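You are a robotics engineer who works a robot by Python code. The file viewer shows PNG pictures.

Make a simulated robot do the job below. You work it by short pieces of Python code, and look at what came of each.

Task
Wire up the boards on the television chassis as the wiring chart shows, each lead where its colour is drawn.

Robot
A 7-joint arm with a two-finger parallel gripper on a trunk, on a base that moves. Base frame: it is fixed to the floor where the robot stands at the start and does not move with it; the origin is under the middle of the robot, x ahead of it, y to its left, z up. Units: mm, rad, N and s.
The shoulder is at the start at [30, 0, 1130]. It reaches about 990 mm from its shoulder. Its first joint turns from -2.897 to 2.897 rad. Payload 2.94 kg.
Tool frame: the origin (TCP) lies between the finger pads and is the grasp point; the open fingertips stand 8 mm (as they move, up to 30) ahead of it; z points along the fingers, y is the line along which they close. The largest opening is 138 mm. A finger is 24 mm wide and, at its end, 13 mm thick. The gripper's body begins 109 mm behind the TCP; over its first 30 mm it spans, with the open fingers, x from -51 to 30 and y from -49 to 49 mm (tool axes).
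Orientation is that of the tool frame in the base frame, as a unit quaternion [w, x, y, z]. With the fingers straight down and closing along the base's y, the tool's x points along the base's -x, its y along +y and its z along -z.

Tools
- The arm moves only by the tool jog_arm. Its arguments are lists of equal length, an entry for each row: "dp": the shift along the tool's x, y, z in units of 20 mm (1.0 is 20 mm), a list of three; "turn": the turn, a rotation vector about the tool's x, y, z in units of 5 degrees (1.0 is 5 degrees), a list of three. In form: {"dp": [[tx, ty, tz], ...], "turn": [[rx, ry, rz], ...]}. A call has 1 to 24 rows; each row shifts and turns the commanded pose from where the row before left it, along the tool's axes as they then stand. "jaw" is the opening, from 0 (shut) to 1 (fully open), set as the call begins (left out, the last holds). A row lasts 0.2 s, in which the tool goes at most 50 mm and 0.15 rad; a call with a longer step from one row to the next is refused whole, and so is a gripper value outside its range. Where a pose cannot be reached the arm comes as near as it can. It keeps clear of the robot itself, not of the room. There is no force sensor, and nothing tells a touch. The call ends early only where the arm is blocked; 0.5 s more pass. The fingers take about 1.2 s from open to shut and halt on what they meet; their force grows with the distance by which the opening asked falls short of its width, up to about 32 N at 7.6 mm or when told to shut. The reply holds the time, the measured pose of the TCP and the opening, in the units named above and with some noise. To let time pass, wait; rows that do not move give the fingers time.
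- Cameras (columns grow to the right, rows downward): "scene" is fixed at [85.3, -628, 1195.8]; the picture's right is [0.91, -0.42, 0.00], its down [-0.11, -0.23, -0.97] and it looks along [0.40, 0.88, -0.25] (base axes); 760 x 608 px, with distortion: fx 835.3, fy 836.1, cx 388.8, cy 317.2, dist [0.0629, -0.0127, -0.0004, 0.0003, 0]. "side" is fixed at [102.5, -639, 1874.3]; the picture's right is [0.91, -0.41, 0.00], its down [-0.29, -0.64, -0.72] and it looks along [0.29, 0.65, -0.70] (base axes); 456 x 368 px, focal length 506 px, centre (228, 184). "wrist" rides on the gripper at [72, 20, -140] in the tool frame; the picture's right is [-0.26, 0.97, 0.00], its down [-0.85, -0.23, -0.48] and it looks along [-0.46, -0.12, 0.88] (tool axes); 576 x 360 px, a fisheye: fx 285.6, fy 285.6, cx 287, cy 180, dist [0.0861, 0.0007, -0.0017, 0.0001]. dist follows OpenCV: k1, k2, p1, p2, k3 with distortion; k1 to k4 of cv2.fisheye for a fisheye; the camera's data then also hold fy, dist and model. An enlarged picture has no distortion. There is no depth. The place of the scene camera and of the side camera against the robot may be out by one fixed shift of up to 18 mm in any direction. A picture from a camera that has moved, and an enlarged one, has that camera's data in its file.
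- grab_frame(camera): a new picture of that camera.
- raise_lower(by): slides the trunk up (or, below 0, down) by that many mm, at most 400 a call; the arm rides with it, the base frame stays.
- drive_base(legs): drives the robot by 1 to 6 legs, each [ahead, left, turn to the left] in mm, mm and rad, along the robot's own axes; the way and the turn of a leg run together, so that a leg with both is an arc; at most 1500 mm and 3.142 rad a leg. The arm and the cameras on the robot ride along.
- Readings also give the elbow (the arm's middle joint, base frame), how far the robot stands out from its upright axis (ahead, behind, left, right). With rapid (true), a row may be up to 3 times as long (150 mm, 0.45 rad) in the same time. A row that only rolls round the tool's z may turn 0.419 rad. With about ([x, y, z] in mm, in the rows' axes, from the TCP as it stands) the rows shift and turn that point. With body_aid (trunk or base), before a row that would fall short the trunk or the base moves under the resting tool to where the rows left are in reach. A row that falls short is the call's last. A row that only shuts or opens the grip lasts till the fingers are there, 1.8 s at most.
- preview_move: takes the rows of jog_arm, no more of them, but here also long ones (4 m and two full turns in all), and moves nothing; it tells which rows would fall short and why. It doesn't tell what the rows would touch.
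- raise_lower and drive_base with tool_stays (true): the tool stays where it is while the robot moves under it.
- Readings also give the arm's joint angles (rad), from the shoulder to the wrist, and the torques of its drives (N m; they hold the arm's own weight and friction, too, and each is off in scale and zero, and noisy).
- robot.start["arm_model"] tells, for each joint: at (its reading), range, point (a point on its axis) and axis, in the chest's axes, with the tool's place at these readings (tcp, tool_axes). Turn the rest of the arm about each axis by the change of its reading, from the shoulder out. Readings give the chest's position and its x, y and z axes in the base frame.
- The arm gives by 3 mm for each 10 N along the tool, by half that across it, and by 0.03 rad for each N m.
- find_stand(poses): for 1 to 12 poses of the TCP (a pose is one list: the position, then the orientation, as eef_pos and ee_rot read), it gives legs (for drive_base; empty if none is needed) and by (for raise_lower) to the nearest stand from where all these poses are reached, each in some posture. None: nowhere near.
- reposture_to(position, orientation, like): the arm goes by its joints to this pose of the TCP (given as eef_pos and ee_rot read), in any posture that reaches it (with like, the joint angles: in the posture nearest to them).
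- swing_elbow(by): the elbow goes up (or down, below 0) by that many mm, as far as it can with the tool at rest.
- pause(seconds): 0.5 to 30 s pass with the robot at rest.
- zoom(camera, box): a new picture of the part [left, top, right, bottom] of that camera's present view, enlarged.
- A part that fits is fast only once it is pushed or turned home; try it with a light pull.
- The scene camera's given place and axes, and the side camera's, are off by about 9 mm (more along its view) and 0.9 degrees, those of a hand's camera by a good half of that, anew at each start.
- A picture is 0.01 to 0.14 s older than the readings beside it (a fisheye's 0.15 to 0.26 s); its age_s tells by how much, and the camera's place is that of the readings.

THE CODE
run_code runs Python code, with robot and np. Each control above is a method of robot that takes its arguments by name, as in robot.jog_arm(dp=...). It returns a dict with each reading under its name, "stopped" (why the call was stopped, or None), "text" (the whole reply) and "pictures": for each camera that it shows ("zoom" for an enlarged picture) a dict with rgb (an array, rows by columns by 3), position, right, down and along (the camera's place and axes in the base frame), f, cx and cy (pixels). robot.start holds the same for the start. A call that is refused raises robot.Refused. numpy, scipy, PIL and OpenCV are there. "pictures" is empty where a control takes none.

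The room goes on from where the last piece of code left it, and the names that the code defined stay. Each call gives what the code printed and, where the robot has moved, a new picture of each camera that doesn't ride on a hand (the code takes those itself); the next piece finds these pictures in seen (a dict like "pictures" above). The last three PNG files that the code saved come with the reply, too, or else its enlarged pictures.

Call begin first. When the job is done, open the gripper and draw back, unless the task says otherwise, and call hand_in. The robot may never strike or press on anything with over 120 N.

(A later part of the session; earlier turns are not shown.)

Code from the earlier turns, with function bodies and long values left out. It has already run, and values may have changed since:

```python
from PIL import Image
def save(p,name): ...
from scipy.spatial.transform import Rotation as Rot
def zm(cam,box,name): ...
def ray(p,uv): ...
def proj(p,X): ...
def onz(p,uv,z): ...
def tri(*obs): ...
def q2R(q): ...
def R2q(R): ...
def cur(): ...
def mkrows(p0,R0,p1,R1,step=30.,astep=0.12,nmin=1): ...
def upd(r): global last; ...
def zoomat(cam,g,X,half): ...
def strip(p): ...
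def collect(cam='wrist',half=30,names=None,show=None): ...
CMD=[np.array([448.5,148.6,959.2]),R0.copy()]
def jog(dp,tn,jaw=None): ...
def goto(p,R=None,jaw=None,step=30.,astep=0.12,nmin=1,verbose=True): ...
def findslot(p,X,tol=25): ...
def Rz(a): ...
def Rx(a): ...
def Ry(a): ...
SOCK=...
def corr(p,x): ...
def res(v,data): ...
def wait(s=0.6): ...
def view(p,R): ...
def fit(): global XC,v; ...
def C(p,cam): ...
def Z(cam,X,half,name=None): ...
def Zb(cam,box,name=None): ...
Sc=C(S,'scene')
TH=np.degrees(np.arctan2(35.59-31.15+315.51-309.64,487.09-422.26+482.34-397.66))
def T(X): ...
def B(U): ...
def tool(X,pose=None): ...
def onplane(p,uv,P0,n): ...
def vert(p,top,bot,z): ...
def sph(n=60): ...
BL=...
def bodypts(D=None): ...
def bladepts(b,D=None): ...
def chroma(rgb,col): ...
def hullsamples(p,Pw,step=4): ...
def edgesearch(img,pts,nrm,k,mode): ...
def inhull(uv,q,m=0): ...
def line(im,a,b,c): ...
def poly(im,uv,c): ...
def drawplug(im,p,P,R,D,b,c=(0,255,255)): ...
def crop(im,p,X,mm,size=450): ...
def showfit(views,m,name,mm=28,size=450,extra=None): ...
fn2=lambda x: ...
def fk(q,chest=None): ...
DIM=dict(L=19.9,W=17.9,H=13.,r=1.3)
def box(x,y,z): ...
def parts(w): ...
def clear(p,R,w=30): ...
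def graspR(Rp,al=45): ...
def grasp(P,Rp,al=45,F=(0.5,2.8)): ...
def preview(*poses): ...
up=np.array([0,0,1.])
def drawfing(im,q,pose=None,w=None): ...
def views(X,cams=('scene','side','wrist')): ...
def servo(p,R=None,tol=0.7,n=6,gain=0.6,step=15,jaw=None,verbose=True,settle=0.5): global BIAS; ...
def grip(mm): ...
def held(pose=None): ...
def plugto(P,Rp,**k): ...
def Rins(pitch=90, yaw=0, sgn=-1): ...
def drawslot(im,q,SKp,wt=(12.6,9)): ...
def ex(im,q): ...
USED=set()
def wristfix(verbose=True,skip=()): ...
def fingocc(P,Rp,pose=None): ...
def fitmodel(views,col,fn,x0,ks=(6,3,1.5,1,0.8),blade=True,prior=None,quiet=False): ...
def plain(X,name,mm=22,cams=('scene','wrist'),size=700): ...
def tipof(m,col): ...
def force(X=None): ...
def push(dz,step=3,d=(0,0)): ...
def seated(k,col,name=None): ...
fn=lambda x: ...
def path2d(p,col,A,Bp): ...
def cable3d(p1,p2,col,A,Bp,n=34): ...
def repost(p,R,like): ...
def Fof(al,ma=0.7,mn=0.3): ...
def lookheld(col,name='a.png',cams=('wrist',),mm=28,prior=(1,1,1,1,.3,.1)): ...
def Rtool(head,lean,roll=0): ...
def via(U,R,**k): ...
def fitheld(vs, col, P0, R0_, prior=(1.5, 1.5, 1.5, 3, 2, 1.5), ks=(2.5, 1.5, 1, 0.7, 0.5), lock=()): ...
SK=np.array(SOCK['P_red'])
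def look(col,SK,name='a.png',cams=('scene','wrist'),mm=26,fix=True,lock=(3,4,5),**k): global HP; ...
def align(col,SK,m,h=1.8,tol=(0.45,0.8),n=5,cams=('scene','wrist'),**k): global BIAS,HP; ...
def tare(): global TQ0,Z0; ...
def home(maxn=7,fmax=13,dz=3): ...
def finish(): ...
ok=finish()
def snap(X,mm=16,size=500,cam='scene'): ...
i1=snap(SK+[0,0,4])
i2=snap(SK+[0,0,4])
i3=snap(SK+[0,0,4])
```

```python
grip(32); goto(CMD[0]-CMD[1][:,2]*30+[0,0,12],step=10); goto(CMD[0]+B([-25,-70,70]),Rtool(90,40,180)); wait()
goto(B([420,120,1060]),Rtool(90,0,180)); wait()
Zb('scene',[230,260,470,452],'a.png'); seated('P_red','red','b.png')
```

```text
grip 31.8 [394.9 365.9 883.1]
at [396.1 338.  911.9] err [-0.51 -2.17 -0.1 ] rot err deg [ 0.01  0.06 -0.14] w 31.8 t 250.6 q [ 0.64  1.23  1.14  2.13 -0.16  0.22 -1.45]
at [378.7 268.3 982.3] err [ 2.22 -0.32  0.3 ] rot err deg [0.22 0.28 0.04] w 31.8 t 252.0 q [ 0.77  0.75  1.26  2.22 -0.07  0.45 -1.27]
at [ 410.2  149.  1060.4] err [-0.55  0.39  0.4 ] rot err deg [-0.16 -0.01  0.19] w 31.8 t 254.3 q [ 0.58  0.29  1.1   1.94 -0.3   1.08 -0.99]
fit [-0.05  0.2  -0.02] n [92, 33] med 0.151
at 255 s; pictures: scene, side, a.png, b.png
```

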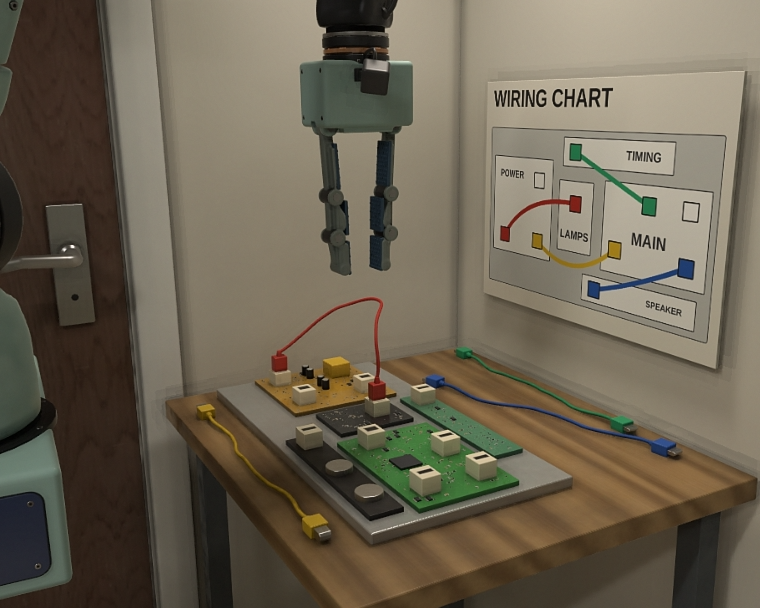

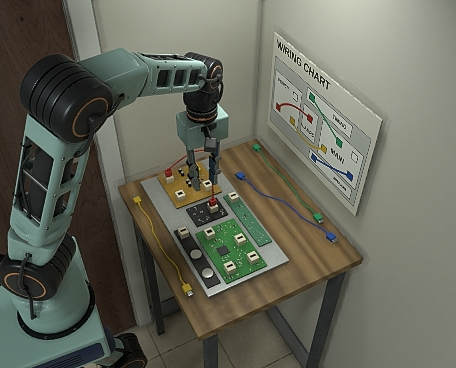

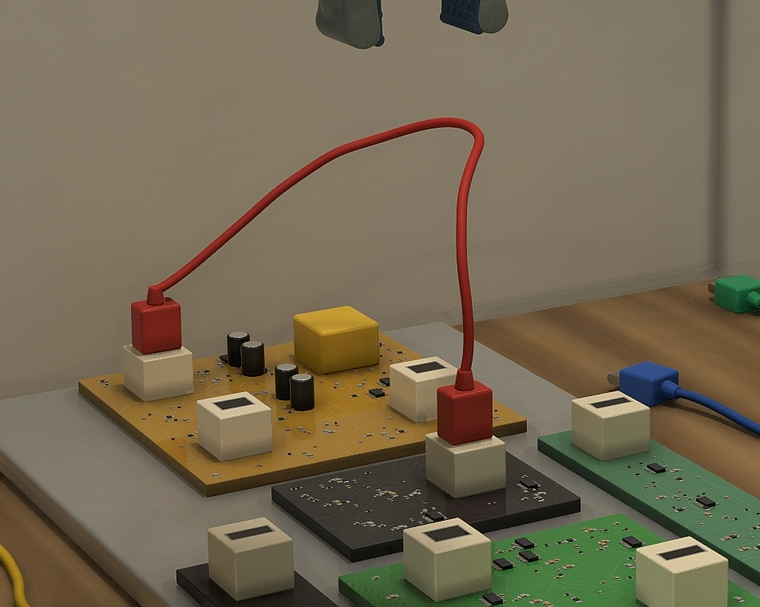

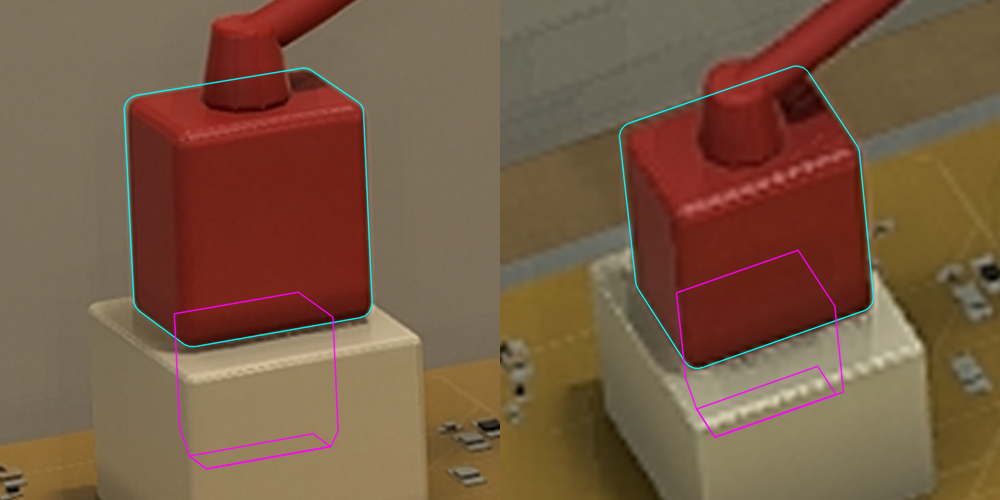

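```python
def findplug(col,X0,yaw,name='a.png',cams=('scene','side'),full=False,mm=35,ks=(5,3,1.5,1,.7)):
    vs=views(X0,cams)
    if full: fn=lambda x:(x[:3],Rz(x[3])@Ry(x[4])@Rx(x[5]),DIM,BL[col]); x0=[*X0,yaw,0,0]
    else: fn=lambda x:(x[:3],Rz(x[3]),DIM,BL[col]); x0=[*X0,yaw]
    x=fitmodel(vs,col,fn,x0,blade=False,ks=ks); showfit(vs,fn(x),name,mm=mm,size=520); print('table frame',T(x[:3]),'yaw',x[3]-TH)
    return fn(x)[:2]
PP,Rp=findplug('yel',onz(Sc,(206,412),826)[0],95)
FL=Rz(180)
pg,Rg=grasp(PP,Rp,45,Fof(45)); Rg=Rg@FL; print(clear(pg,Rg))
SK=np.array(SOCK['P_yel'])
preview((pg+[0,0,80],Rg),(pg,Rg),(pg+[60,-50,100],Rg),(SK+[0,-20,90],Rtool(90,45,-90)),(SK+[0,-20,70],Rtool(90,45,0)),(SK+[0,-20,30],Rtool(90,45,0)))
```

```text
fit [285.77 357.83 826.03  92.45] n [88, 42] med 0.074
table frame [309.71 337.32 826.03] yaw 88.50661932985972
{'tip': (415, 98, 0), 'kn': (405, 116, 19), 'body': (393, 168, 86), 'cam': (445, 249, 48), 'wrist': (399, 236, 140), 'drum': (381, 255, 157)}
every row is in reach
at 255 s; pictures: scene, side, a.png
```

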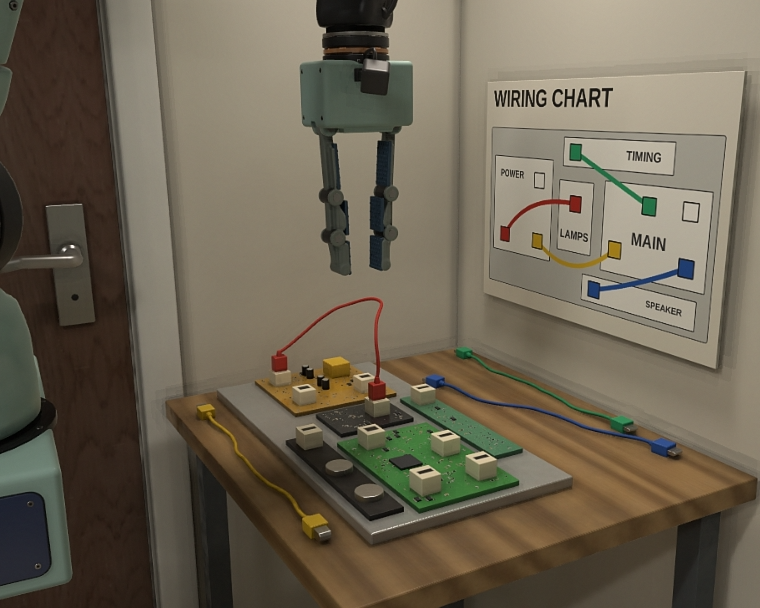

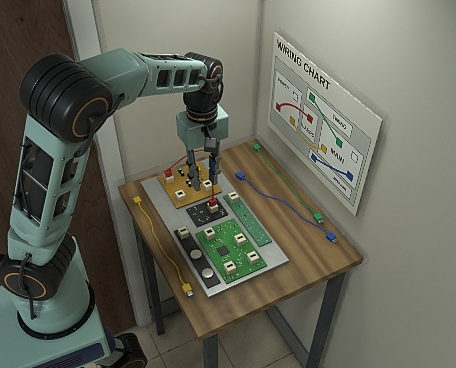

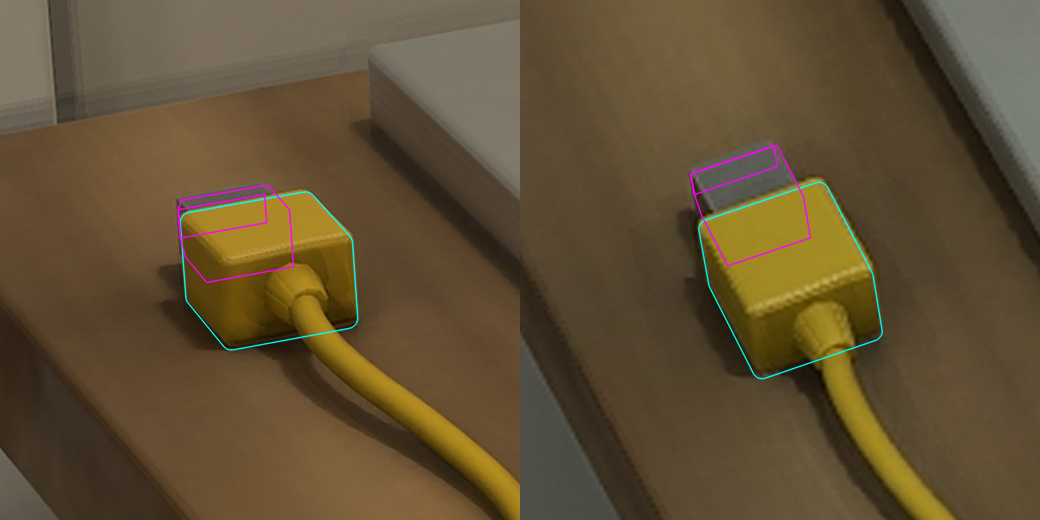

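```python
def colstat(p,X):
    uv=proj(p,X)[0].round().astype(int); c=p['rgb'][uv[1]-2:uv[1]+3,uv[0]-2:uv[0]+3].reshape(-1,3).mean(0); s=c.sum()+12
    return c.round(),round((c[1]-c[2])/s,3),round((c[0]-c[1])/s,3)
goto(B([340,230,1010]),Rtool(90,25,180),jaw=28/138); goto(pg+[0,-10,70],Rg); BIAS=cur()[0]-CMD[0]; servo(pg+20*up,Rg,tol=1.2,n=2); wait(.5)
vs=views(PP)
for p in vs: print(p['cam'],colstat(p,PP+[0,0,6.5]),colstat(p,PP+[-5,-10,-3]),colstat(p,PP+[-15,-10,-6.5]),colstat(p,PP+[0,-14,-6.5]))
showfit(vs,(PP,Rp,DIM,BL['yel']),'a.png',mm=40,size=520,extra=drawfing)
```

```text
at [ 323.6  252.6 1010.5] err [ 0.23 -0.25  0.5 ] rot err deg [ 0.01 -0.02 -0.13] w 28.1 t 256.3 q [ 0.82  0.33  1.39  2.29  0.13  0.59 -1.21]
at [285.5 327.7 917.6] err [-1.14  0.25 -1.93] rot err deg [-0.18  0.07  0.12] w 28.1 t 257.8 q [ 0.54  0.85  1.14  2.47  0.03 -0.04 -1.33]
servo 2 at [286.8 336.8 872.3] err [ 0.16 -0.65  2.77] rot [-0.1   0.08  0.3 ] bias [-0.38  0.89 -0.19] w 28.1 tq [ 0.58 -7.13  4.57 -0.84 -0.26 -0.23  0.11]
scene (array([154., 120.,  35.]), np.float64(0.264), np.float64(0.105)) (array([88., 64.,  9.]), np.float64(0.323), np.float64(0.136)) (array([83., 63., 40.]), np.float64(0.118), np.float64(0.103)) (array([41., 29., 14.]), np.float64(0.155), np.float64(0.129))
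side (array([31., 33., 33.]), np.float64(-0.001), np.float64(-0.026)) (array([49., 53., 52.]), np.float64(0.002), np.float64(-0.02)) (array([50., 54., 54.]), np.float64(0.0), np.float64(-0.02)) (array([64., 68., 68.]), np.float64(-0.0), np.float64(-0.017))
wrist (array([81., 62., 13.]), np.float64(0.291), np.float64(0.116)) (array([53., 37.,  2.]), np.float64(0.334), np.float64(0.152)) (array([41., 29., 17.]), np.float64(0.129), np.float64(0.119)) (array([48., 35.,  3.]), np.float64(0.327), np.float64(0.131))
at 261 s; pictures: scene, side, a.png
```

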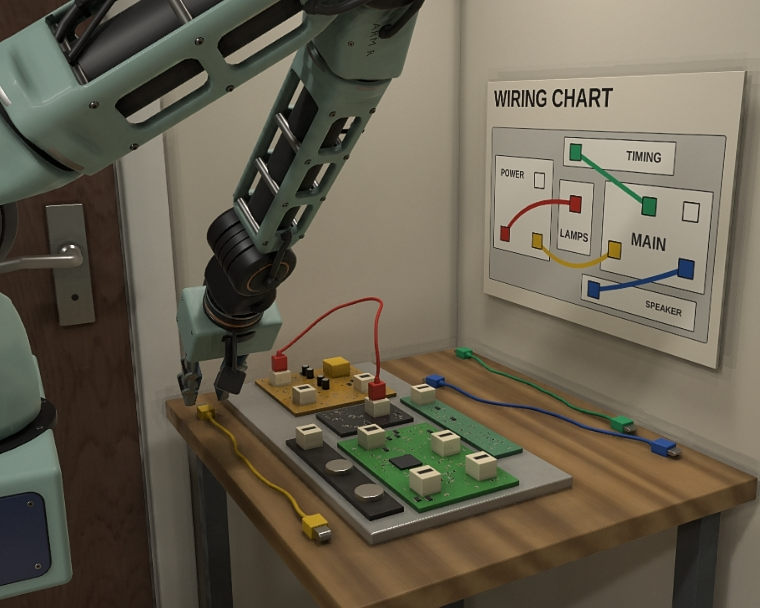

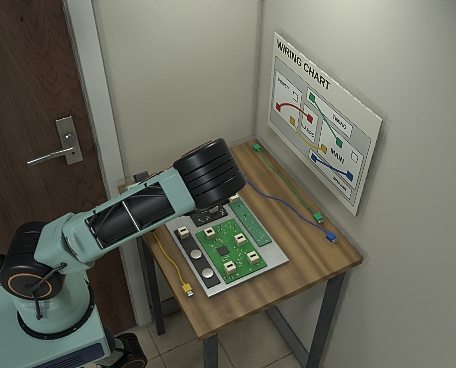

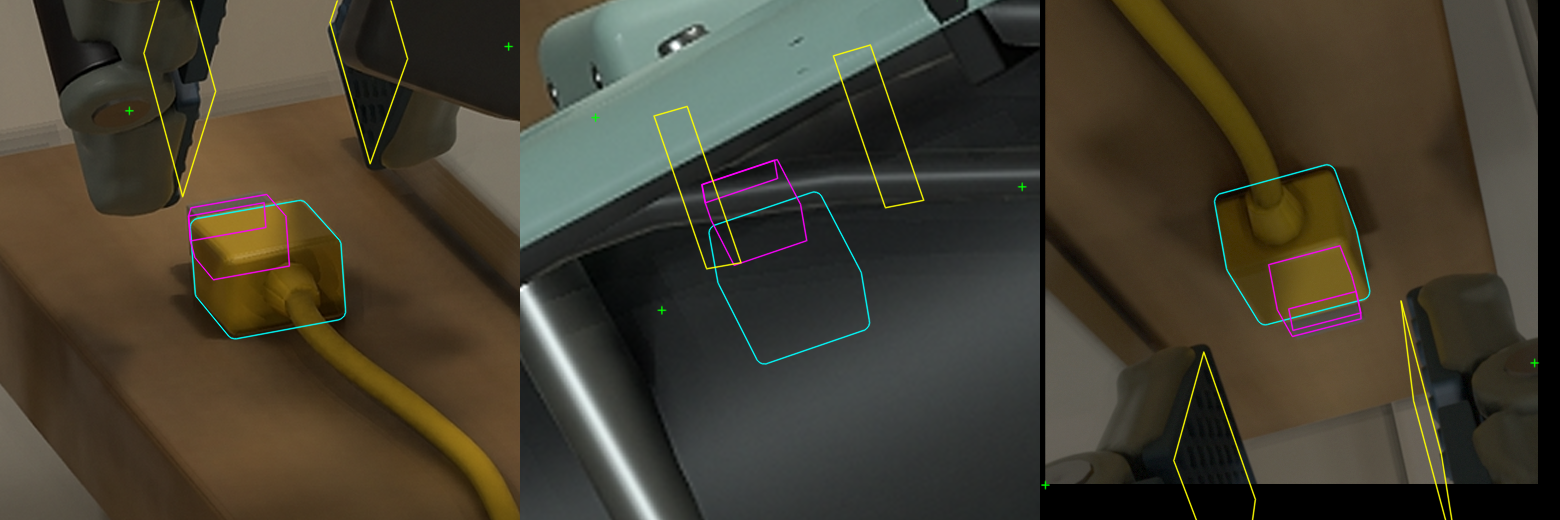

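```python
def chroma(rgb,col):
    f=rgb.astype(np.float32); r,g,b=f[...,0],f[...,1],f[...,2]; s=r+g+b+12
    if col=='red': x=((r-g)/s-0.26)/0.10
    elif col=='yel': x=((g-b)/s-0.215)/0.06
    elif col=='blue': x=((b-r)/s-0.12)/0.15
    else: x=((g-r)/s-0.15)/0.12
    return np.clip(x*.5+.5,0,1)
print('chassis',T(onz(Sc,[(217,390),(374,534),(573,478),(372,362)],830)))
PP=PP+0.8*Rp[:,0]; pg=pg+0.8*Rp[:,0]
servo(pg+7*up,Rg,tol=1.0,n=3,step=6); servo(pg,Rg,tol=0.8,n=3,step=4)
vs=views(PP,('scene','wrist'))
showfit(vs,(PP,Rp,DIM,BL['yel']),'a.png',mm=32,size=640,extra=drawfing)
```

```text
chassis [[343.75 399.83 830.  ]
 [347.03 -36.85 830.  ]
 [572.04 -38.48 830.  ]
 [575.53 400.24 830.  ]]
servo 2 at [287.5 337.4 856.8] err [ 0.89 -0.85  0.27] rot [-0.1   0.08  0.3 ] bias [-0.68  0.14  0.04] w 28.1 tq [ 0.38 -7.2   4.74 -0.29 -0.34 -0.23  0.09]
servo 1 at [287.1 338.5 849.1] err [ 0.49  0.25 -0.43] rot [-0.11  0.15  0.15] bias [-0.68  0.14  0.04] w 28.1 tq [ 0.79 -7.85  4.66 -0.3  -0.27 -0.25  0.1 ]
at 265 s; pictures: scene, side, a.png
```

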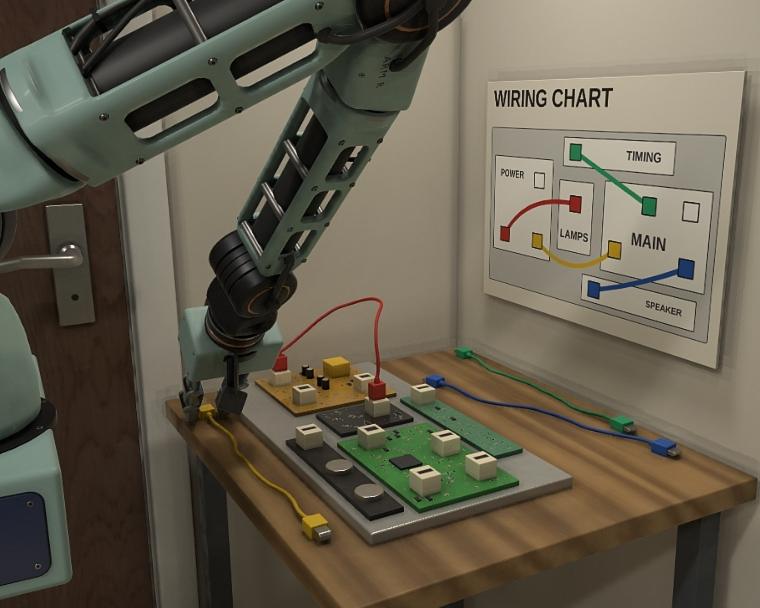

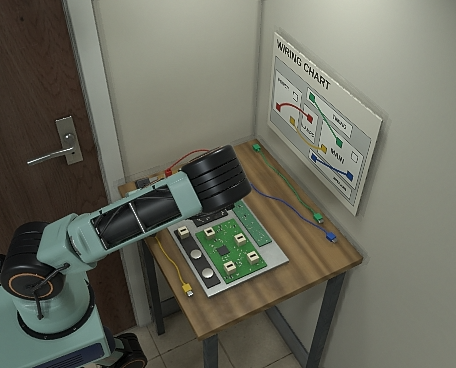

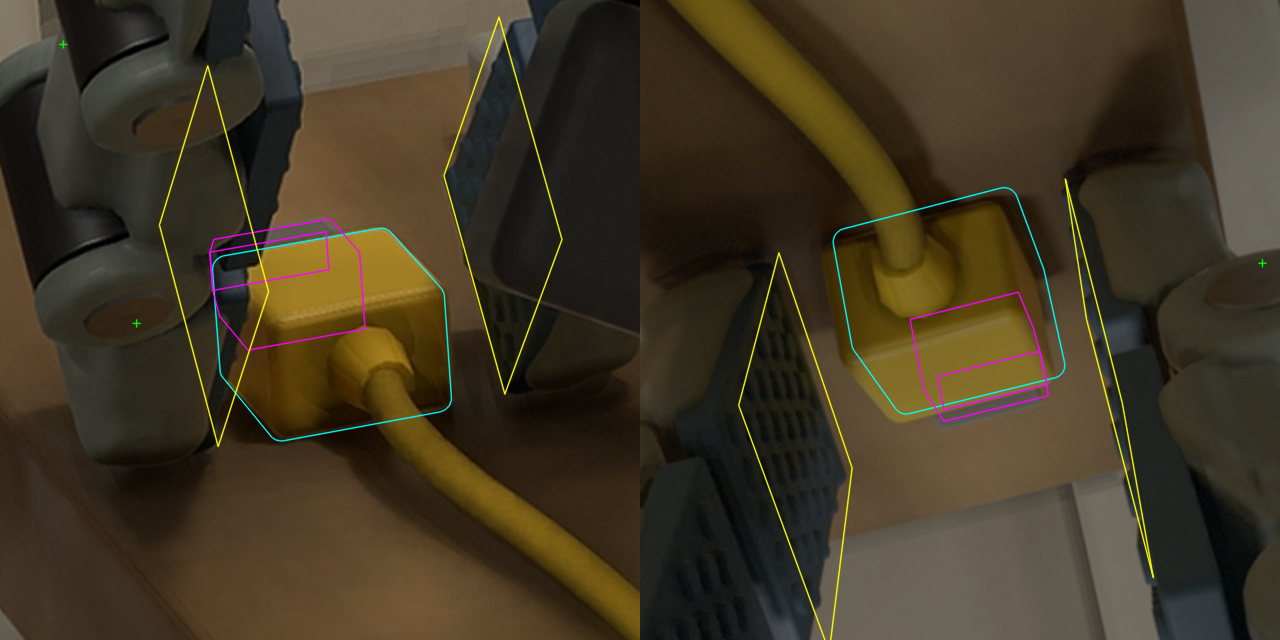

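```python
grip(22); grip(0)
p,R=cur(); HP=(PP+0.5*Rp[:,0]-p)@R; HR=Rg.T@Rp; HP[1]=0; print(HP)
goto(CMD[0]+[0,-2,15],step=8); via([330,300,900],Rtool(90,40,180)); via([365,255,915],Rtool(90,25,-90)); wait(1)
m=lookheld('yel',cams=('scene','side','wrist'),prior=(2,2,2,3,2,2))
```

```text
grip 22.1 [287.1 338.5 849.1]
grip 18.0 [287.1 338.5 849.2]
[ 1.72  0.   31.  ]
at [286.9 335.5 863.8] err [-0.4  -0.65 -0.71] rot err deg [-0.11  0.15  0.15] w 18.0 t 268.3 q [ 0.41  1.    0.97  2.43 -0.05 -0.16 -1.37]
clear [355 135  75]
at [307.7 303.3 924.7] err [-2.16 -0.12 -0.15] rot err deg [0.12 0.27 0.29] w 18.0 t 269.6 q [ 0.57  0.76  1.13  2.41  0.    0.13 -1.3 ]
clear [318 169  87]
at [349.7 266.5 942.9] err [ 0.49 -0.05 -0.2 ] rot err deg [-0.05  0.22  0.33] w 18.0 t 273.6 q [ 0.09  0.36  0.58  2.25  0.48  0.47 -0.05]
fit [ 0.59  0.83 -1.11  1.21 -0.01 -0.26] n [18, 5, 5, 0, 20, 19] med 0.029
HP [ 1.07  0.24 32.34] rot [-0.26  1.21 -0.01]
at 275 s; pictures: scene, side, a.png
```

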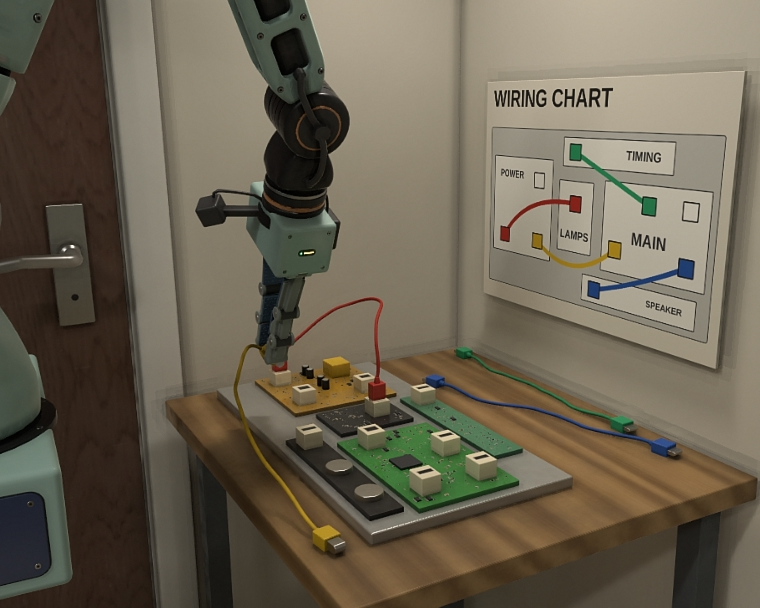

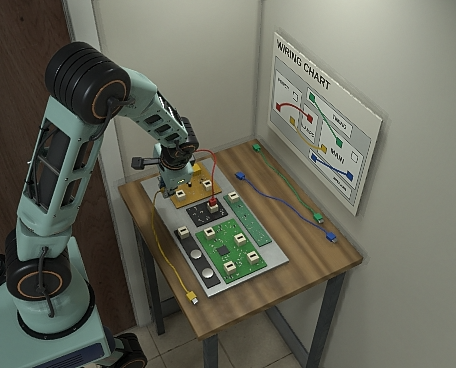

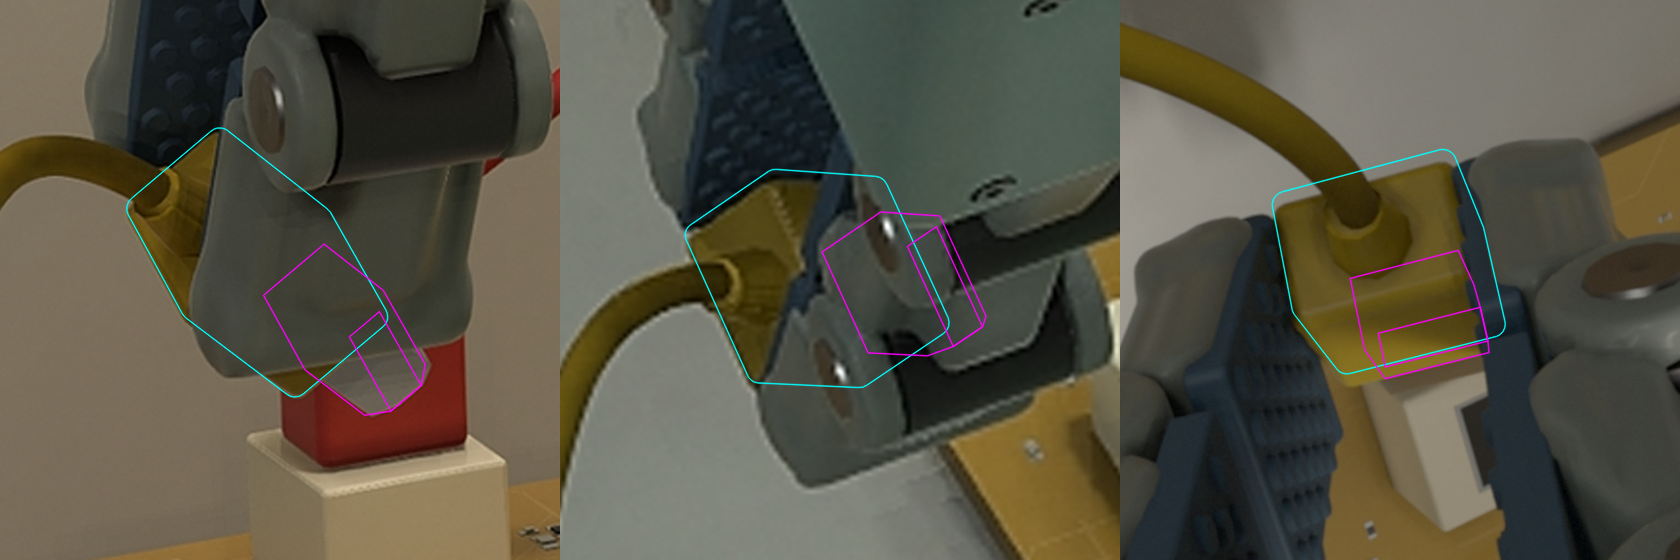

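```python
HP=np.array([0.5,0.2,31.5]); SK=np.array(SOCK['P_yel']); Ri=Rins(90)@HR.T
print(np.degrees(Rot.from_matrix(Ri.T@Rtool(90,45,0)).magnitude()))
via([395,265,912],Rtool(90,40,-30)); via([412,276,903],Ri); via(T(SK)+[0,0,22.5+10],Ri,step=10); wait(1)
m=look('yel',SK,cams=('scene','side','wrist'))
plain(SK+[0,0,15],'b.png',mm=28)
```

```text
1.14613784248158e-14
clear [287 164  79]
at [378.3 270.3 936. ] err [ 0.97 -0.64  0.21] rot err deg [ 0.36 -0.01 -0.15] w 18.3 t 277.7 q [0.22 0.5  0.55 2.24 0.97 0.54 0.36]
clear [273 162  76]
at [393.1 281.1 923.8] err [-0.29 -0.   -1.12] rot err deg [0.25 0.2  0.26] w 18.3 t 279.3 q [0.18 0.59 0.48 2.18 1.09 0.59 0.72]
clear [267 156  61]
at [399.4 287.5 909.6] err [ 0.39  0.45 -0.57] rot err deg [0.18 0.06 0.37] w 18.3 t 280.2 q [0.17 0.64 0.48 2.16 1.11 0.56 0.7 ]
wristfix [ 0.14 -1.96  1.93 -0.37  0.17  1.13] [('T_green', [0.06, -0.01]), ('P_yel', [0.05, -1.15]), ('P_empty', [-1.08, 0.3])]
fit [ 0.08  1.8  -1.4   0.    0.    0.  ] n [12, 49, 0, 2, 51, 1] med 0.121
tip-socket (u,w,z) [0.22 2.29 8.11] axis [-0.  0. -1.] width axis [ 1.    0.01 -0.  ]
HP [ 0.76  0.42 33.76]
at 281 s; pictures: scene, side, a.png, b.png
```

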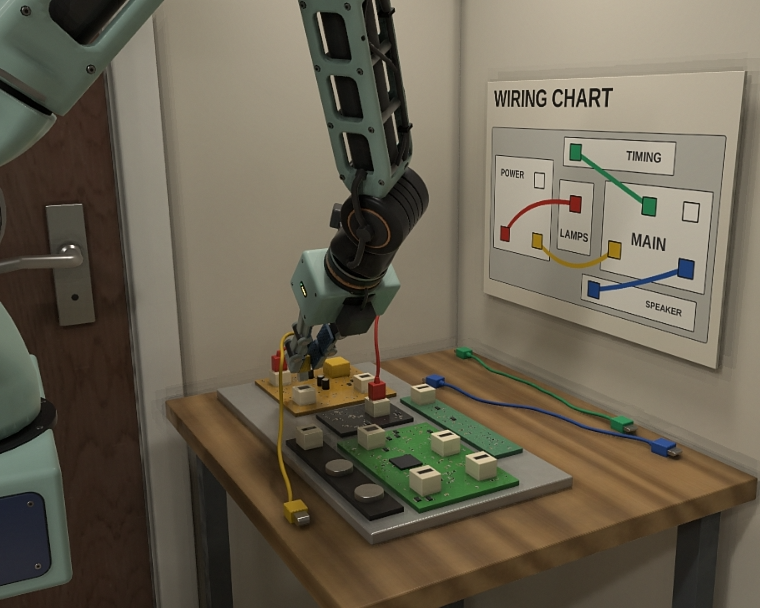

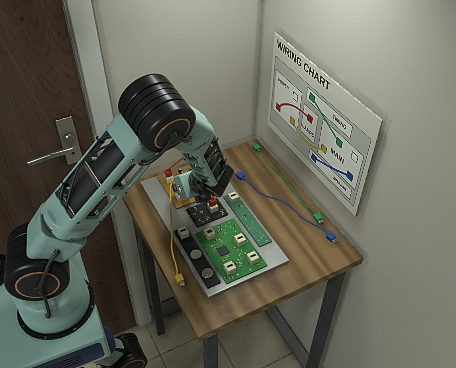

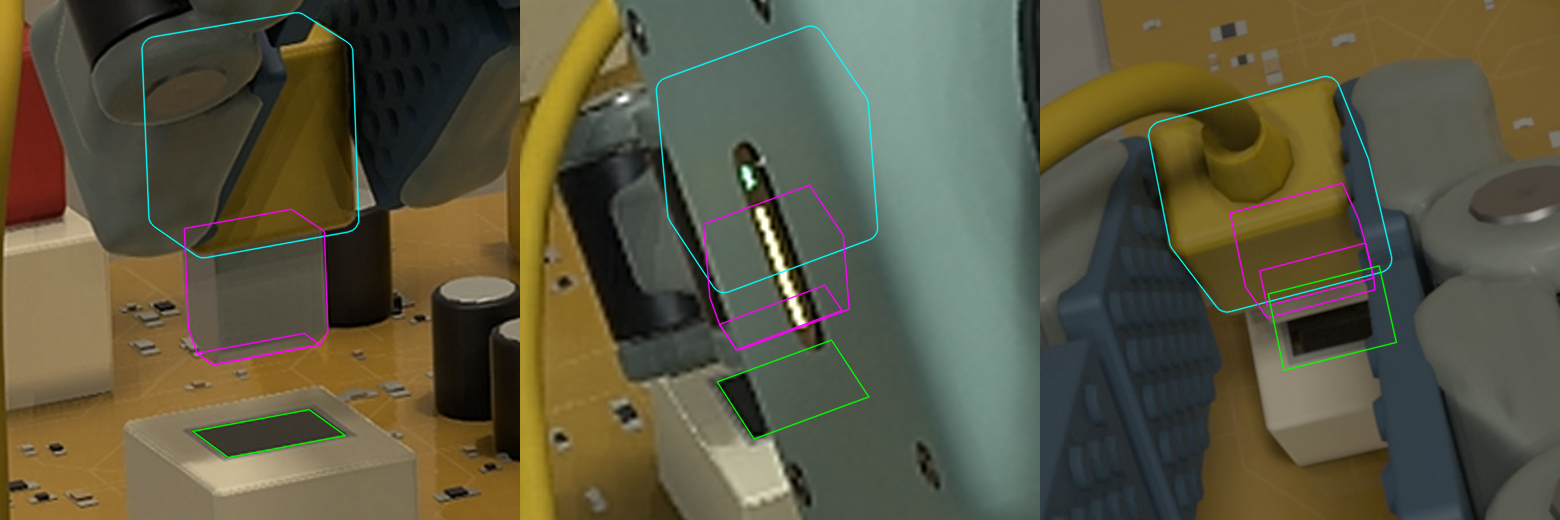

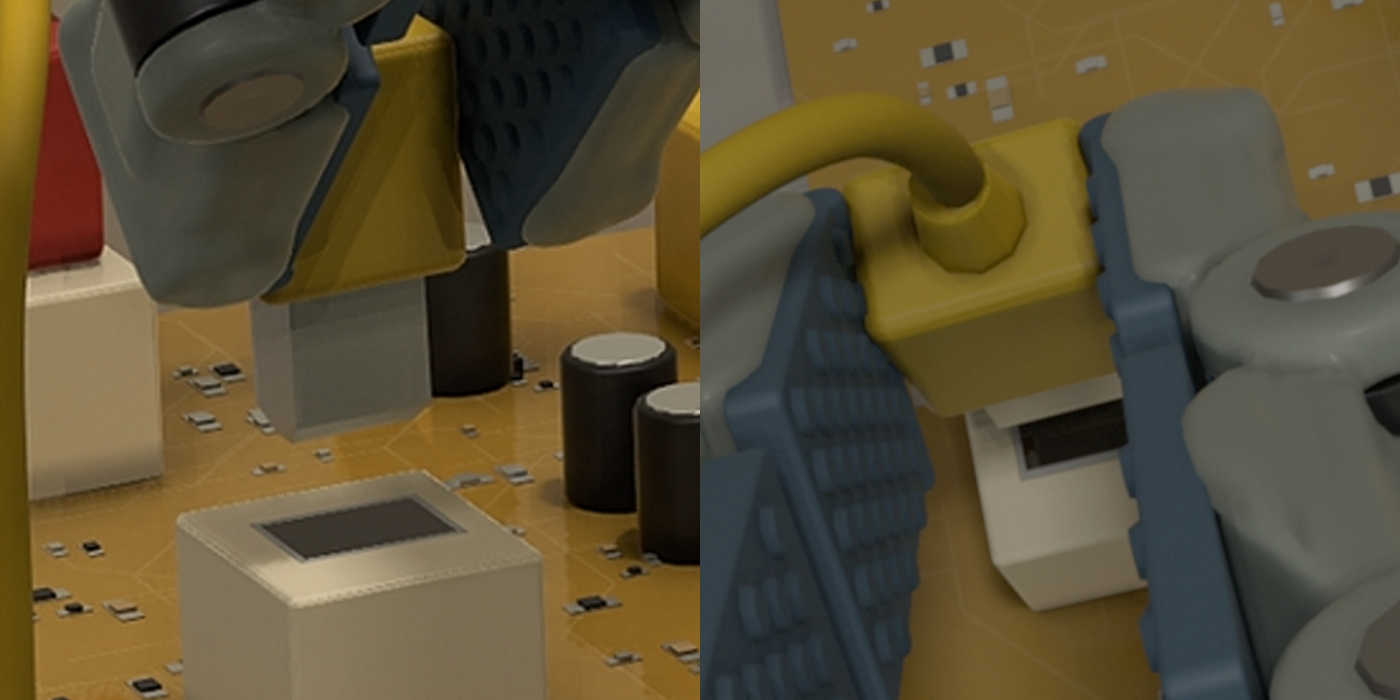

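```python
goto(CMD[0]+B([-0.3,-0.8,-5.5]),step=4); wait(0.8)
X=SK+[0,0,8]
pw=Z('wrist',X,48); ps=Z('scene',X,62)
iw,qw=crop(pw['rgb'],pw,X,20,900); isn,qs=crop(ps['rgb'],ps,X,20,900)
Image.fromarray(iw).save('a.png'); Image.fromarray(isn).save('b.png')
print(proj(qw,SK+B([[-6.3,-4.5,0],[-11,-12,0]])),proj(qs,SK+B([[-6.3,-4.5,0],[-11,-12,0]])))
```

```text
at [399.4 288.  902.1] err [ 0.63  1.76 -2.57] rot err deg [0.18 0.06 0.37] w 18.3 t 281.9 q [0.17 0.66 0.48 2.16 1.11 0.55 0.68]
[[365.33 627.57]
 [295.37 804.45]] [[365.21 675.99]
 [333.3  744.91]]
at 283 s; pictures: scene, side, a.png, b.png
```

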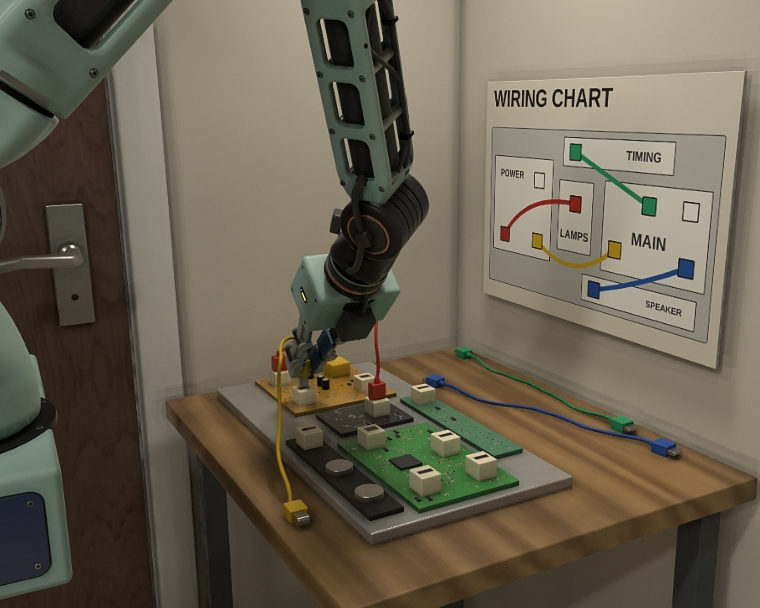

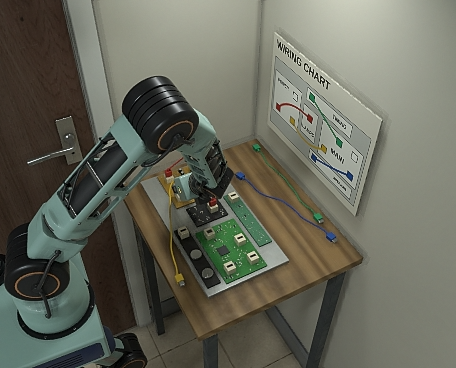

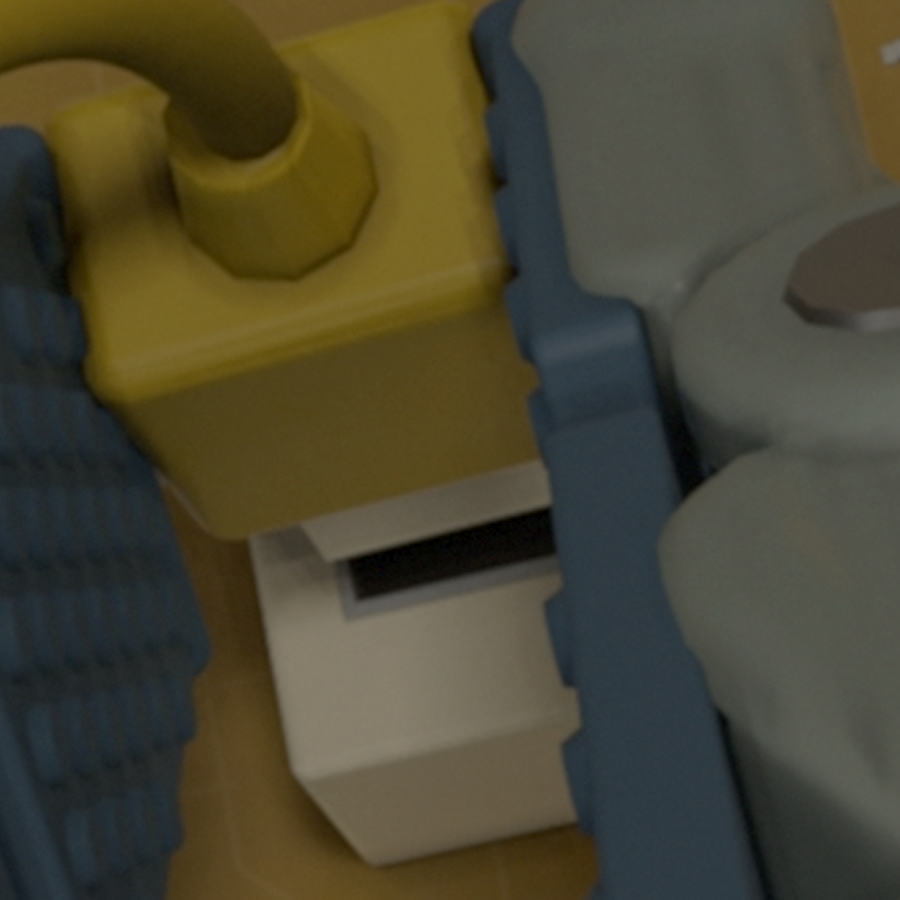

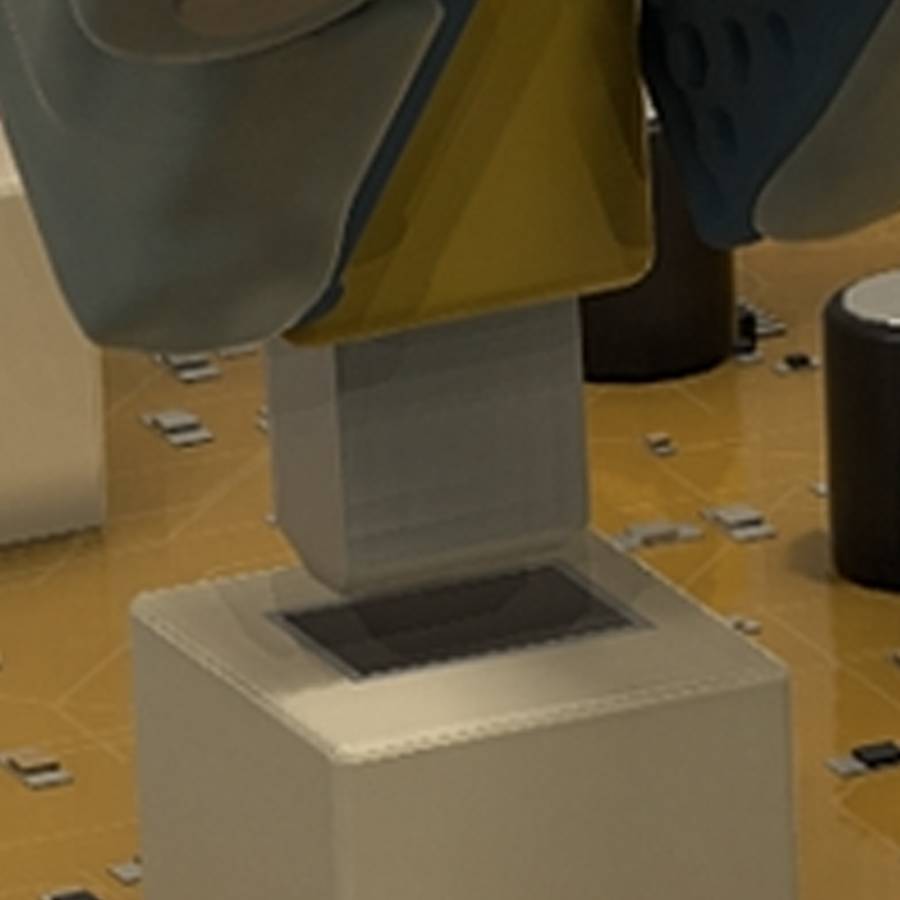

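```python
def shifted(q,X,uv):
    q=dict(q); d=ray(q,uv)[0]; v_=X-q['position']; q['position']=q['position']+(v_-d*(v_@d)); return q
cs=SK+B([-6.3,-4.5,0])
qw2=shifted(qw,cs,(358,602)); print(qw2['position']-qw['position'])
Xc,e=tri((qw2,(329,561)),(qs,(348,568))); print(T(Xc-SK)-[-5.8,-4,2],e)
P_,R_=held(); print('by reading',T(tipof((P_,R_),'yel')-SK))
```

```text
[ 0.12 -1.16 -0.4 ]
[-0.84  0.07  2.92] [0.1, 0.1]
by reading [0.25 0.98 2.21]
at 283 s; pictures: none, as the robot has not moved
```

```python
HP=(SK+B([-0.84,0.07,2.92+22.5])-cur()[0])@cur()[1]; print(HP)
def lookscene(col,SK,name='a.png'):
    P_,R_=held(); X=P_+R_[:,0]*14; ps=Z('scene',X,62)
    fn=lambda x:(P_+B([x[0],0,x[1]]),R_,DIM,BL[col]); q=dict(ps); oc,p,R=fingocc(P_,R_); y=((q['position']-P_)@R)[1]
    q['occ']=[o for o,sg in zip(oc,(-1,1)) if sg*y>0]
    x=fitmodel([q],col,fn,[0,0],ks=(2,1.5,1,.7,.5),prior=[5,5]); m=fn(x)
    im,q=crop(ps['rgb'],ps,X,22,640); drawplug(im,q,*m); drawslot(im,q,SK,(12.6,9) if col in('red','yel') else (15,5.5)); Image.fromarray(im).save(name)
    e=T(tipof(m,col)-SK); print('tip-socket',e); return e
for i in range(4):
    e=lookscene('yel',SK)
    if abs(e[0])<0.45: break
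    goto(CMD[0]+B([-0.7*e[0],0,0]),verbose=False); wait(0.7)
USED.add('P_yel'); tare(); push(7.5); plain(SK+[0,0,8],'b.png')
```

```text
[ 0.42 -0.91 30.42]
fit [-0.21  0.64] n [38, 46] med 0.099
tip-socket [-1.05  0.15  3.56]
fit [-0.71  0.67] n [51, 27] med 0.107
tip-socket [-1.56  0.15  3.59]
fit [-0.18 -1.61] n [37, 47] med 0.069
tip-socket [1.21 0.09 3.46]
fit [-0.08 -0.46] n [36, 35] med 0.066
tip-socket [ 0.17 -1.93  3.91]
tare at [400.7 286.  903.8] meas-cmd [ 0.96 -0.3  -0.87]
push 7.5 at [399.6 287.1 897.8] meas-cmd [-0.14  0.8   0.63] rot [0.36 0.1  0.3 ] w 18.3 F [-0.57 -0.81 -1.43]
at 289 s; pictures: scene, side, a.png, b.png
```

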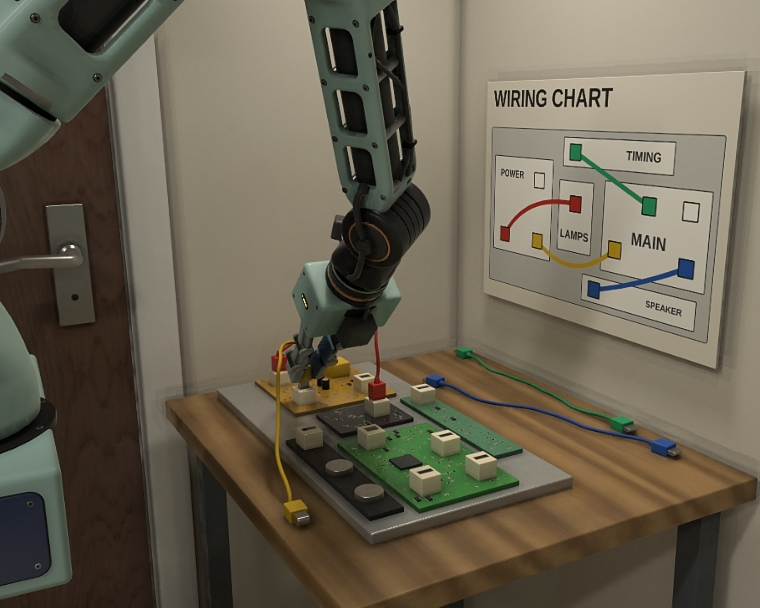

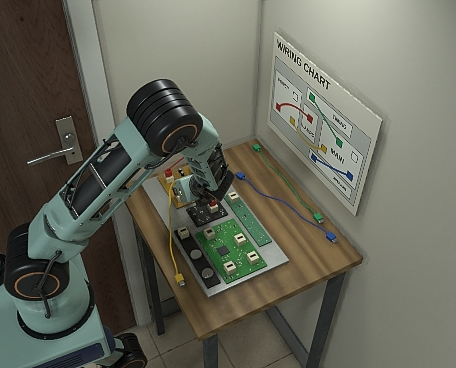

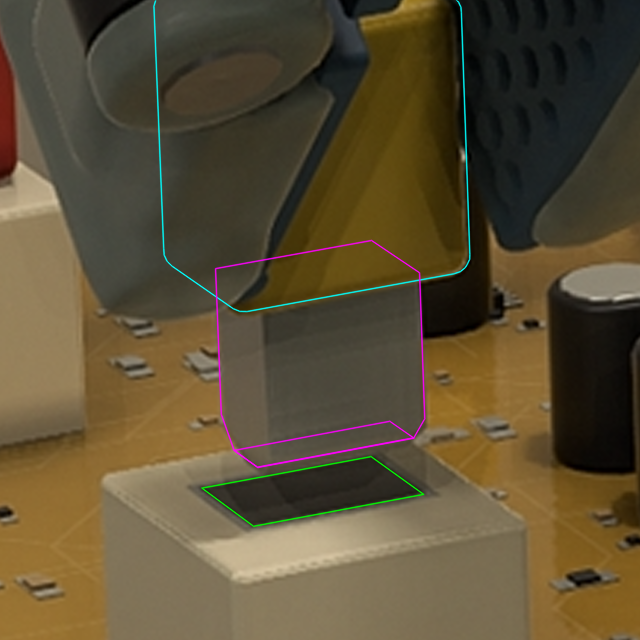

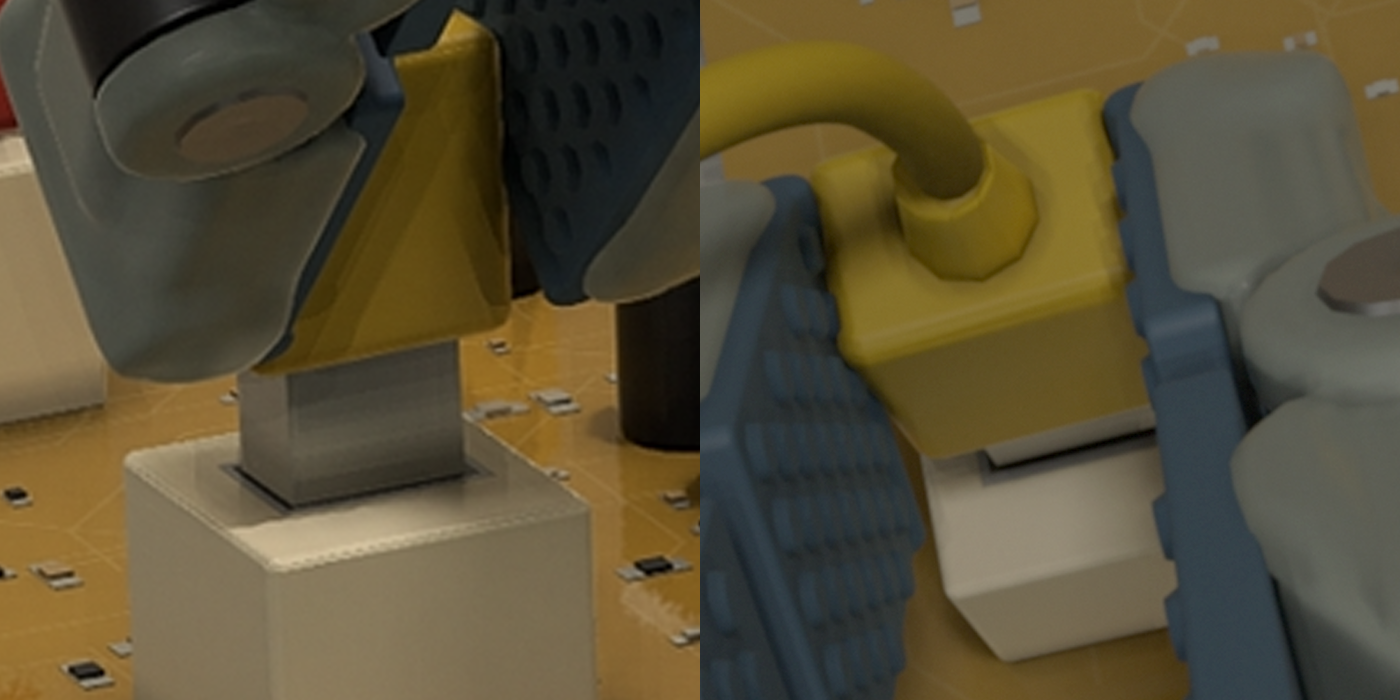

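```python
home(maxn=6,fmax=11.5)
def pulltest(SK,name='a.png'):
    i1=snap(SK+[0,0,4]); z0=cur()[0][2]; gap=z0-CMD[0][2]
    push(-gap); push(-2.2); i2=snap(SK+[0,0,4]); push(6.5); i3=snap(SK+[0,0,4]); push(-4)
    Image.fromarray(np.hstack([i1,i2,i3])).save(name)
plain(SK+[0,0,8],'b.png')
```

```text
push 3 at [399.5 286.8 895.8] meas-cmd [-0.24  0.5   1.63] rot [ 0.55 -0.02  0.16] w 18.3 F [-1.95 -2.38 -2.02]
push 3 at [400.  287.1 893.3] meas-cmd [0.26 0.8  2.13] rot [ 0.55 -0.02  0.16] w 18.3 F [-1.23 -1.03 -4.02]
push 3 at [400.5 286.5 891.8] meas-cmd [0.76 0.2  3.63] rot [ 0.8  -0.11  0.21] w 18.3 F [-1.25 -0.9  -6.58]
push 3 at [400.1 286.7 888.5] meas-cmd [0.36 0.4  3.33] rot [ 0.8  -0.11  0.21] w 18.3 F [-1.38 -1.06 -6.38]
push 3 at [400.1 286.  887.8] meas-cmd [ 0.36 -0.3   5.63] rot [ 0.91 -0.07  0.31] w 18.1 F [-2.75 -2.9  -8.29]
push 3 at [400.4 285.8 887.5] meas-cmd [ 0.66 -0.5   8.33] rot [1.24 0.06 0.45] w 18.1 F [ -2.24  -1.07 -13.64]
travel 16.299999999999955
at 295 s; pictures: scene, side, b.png
```

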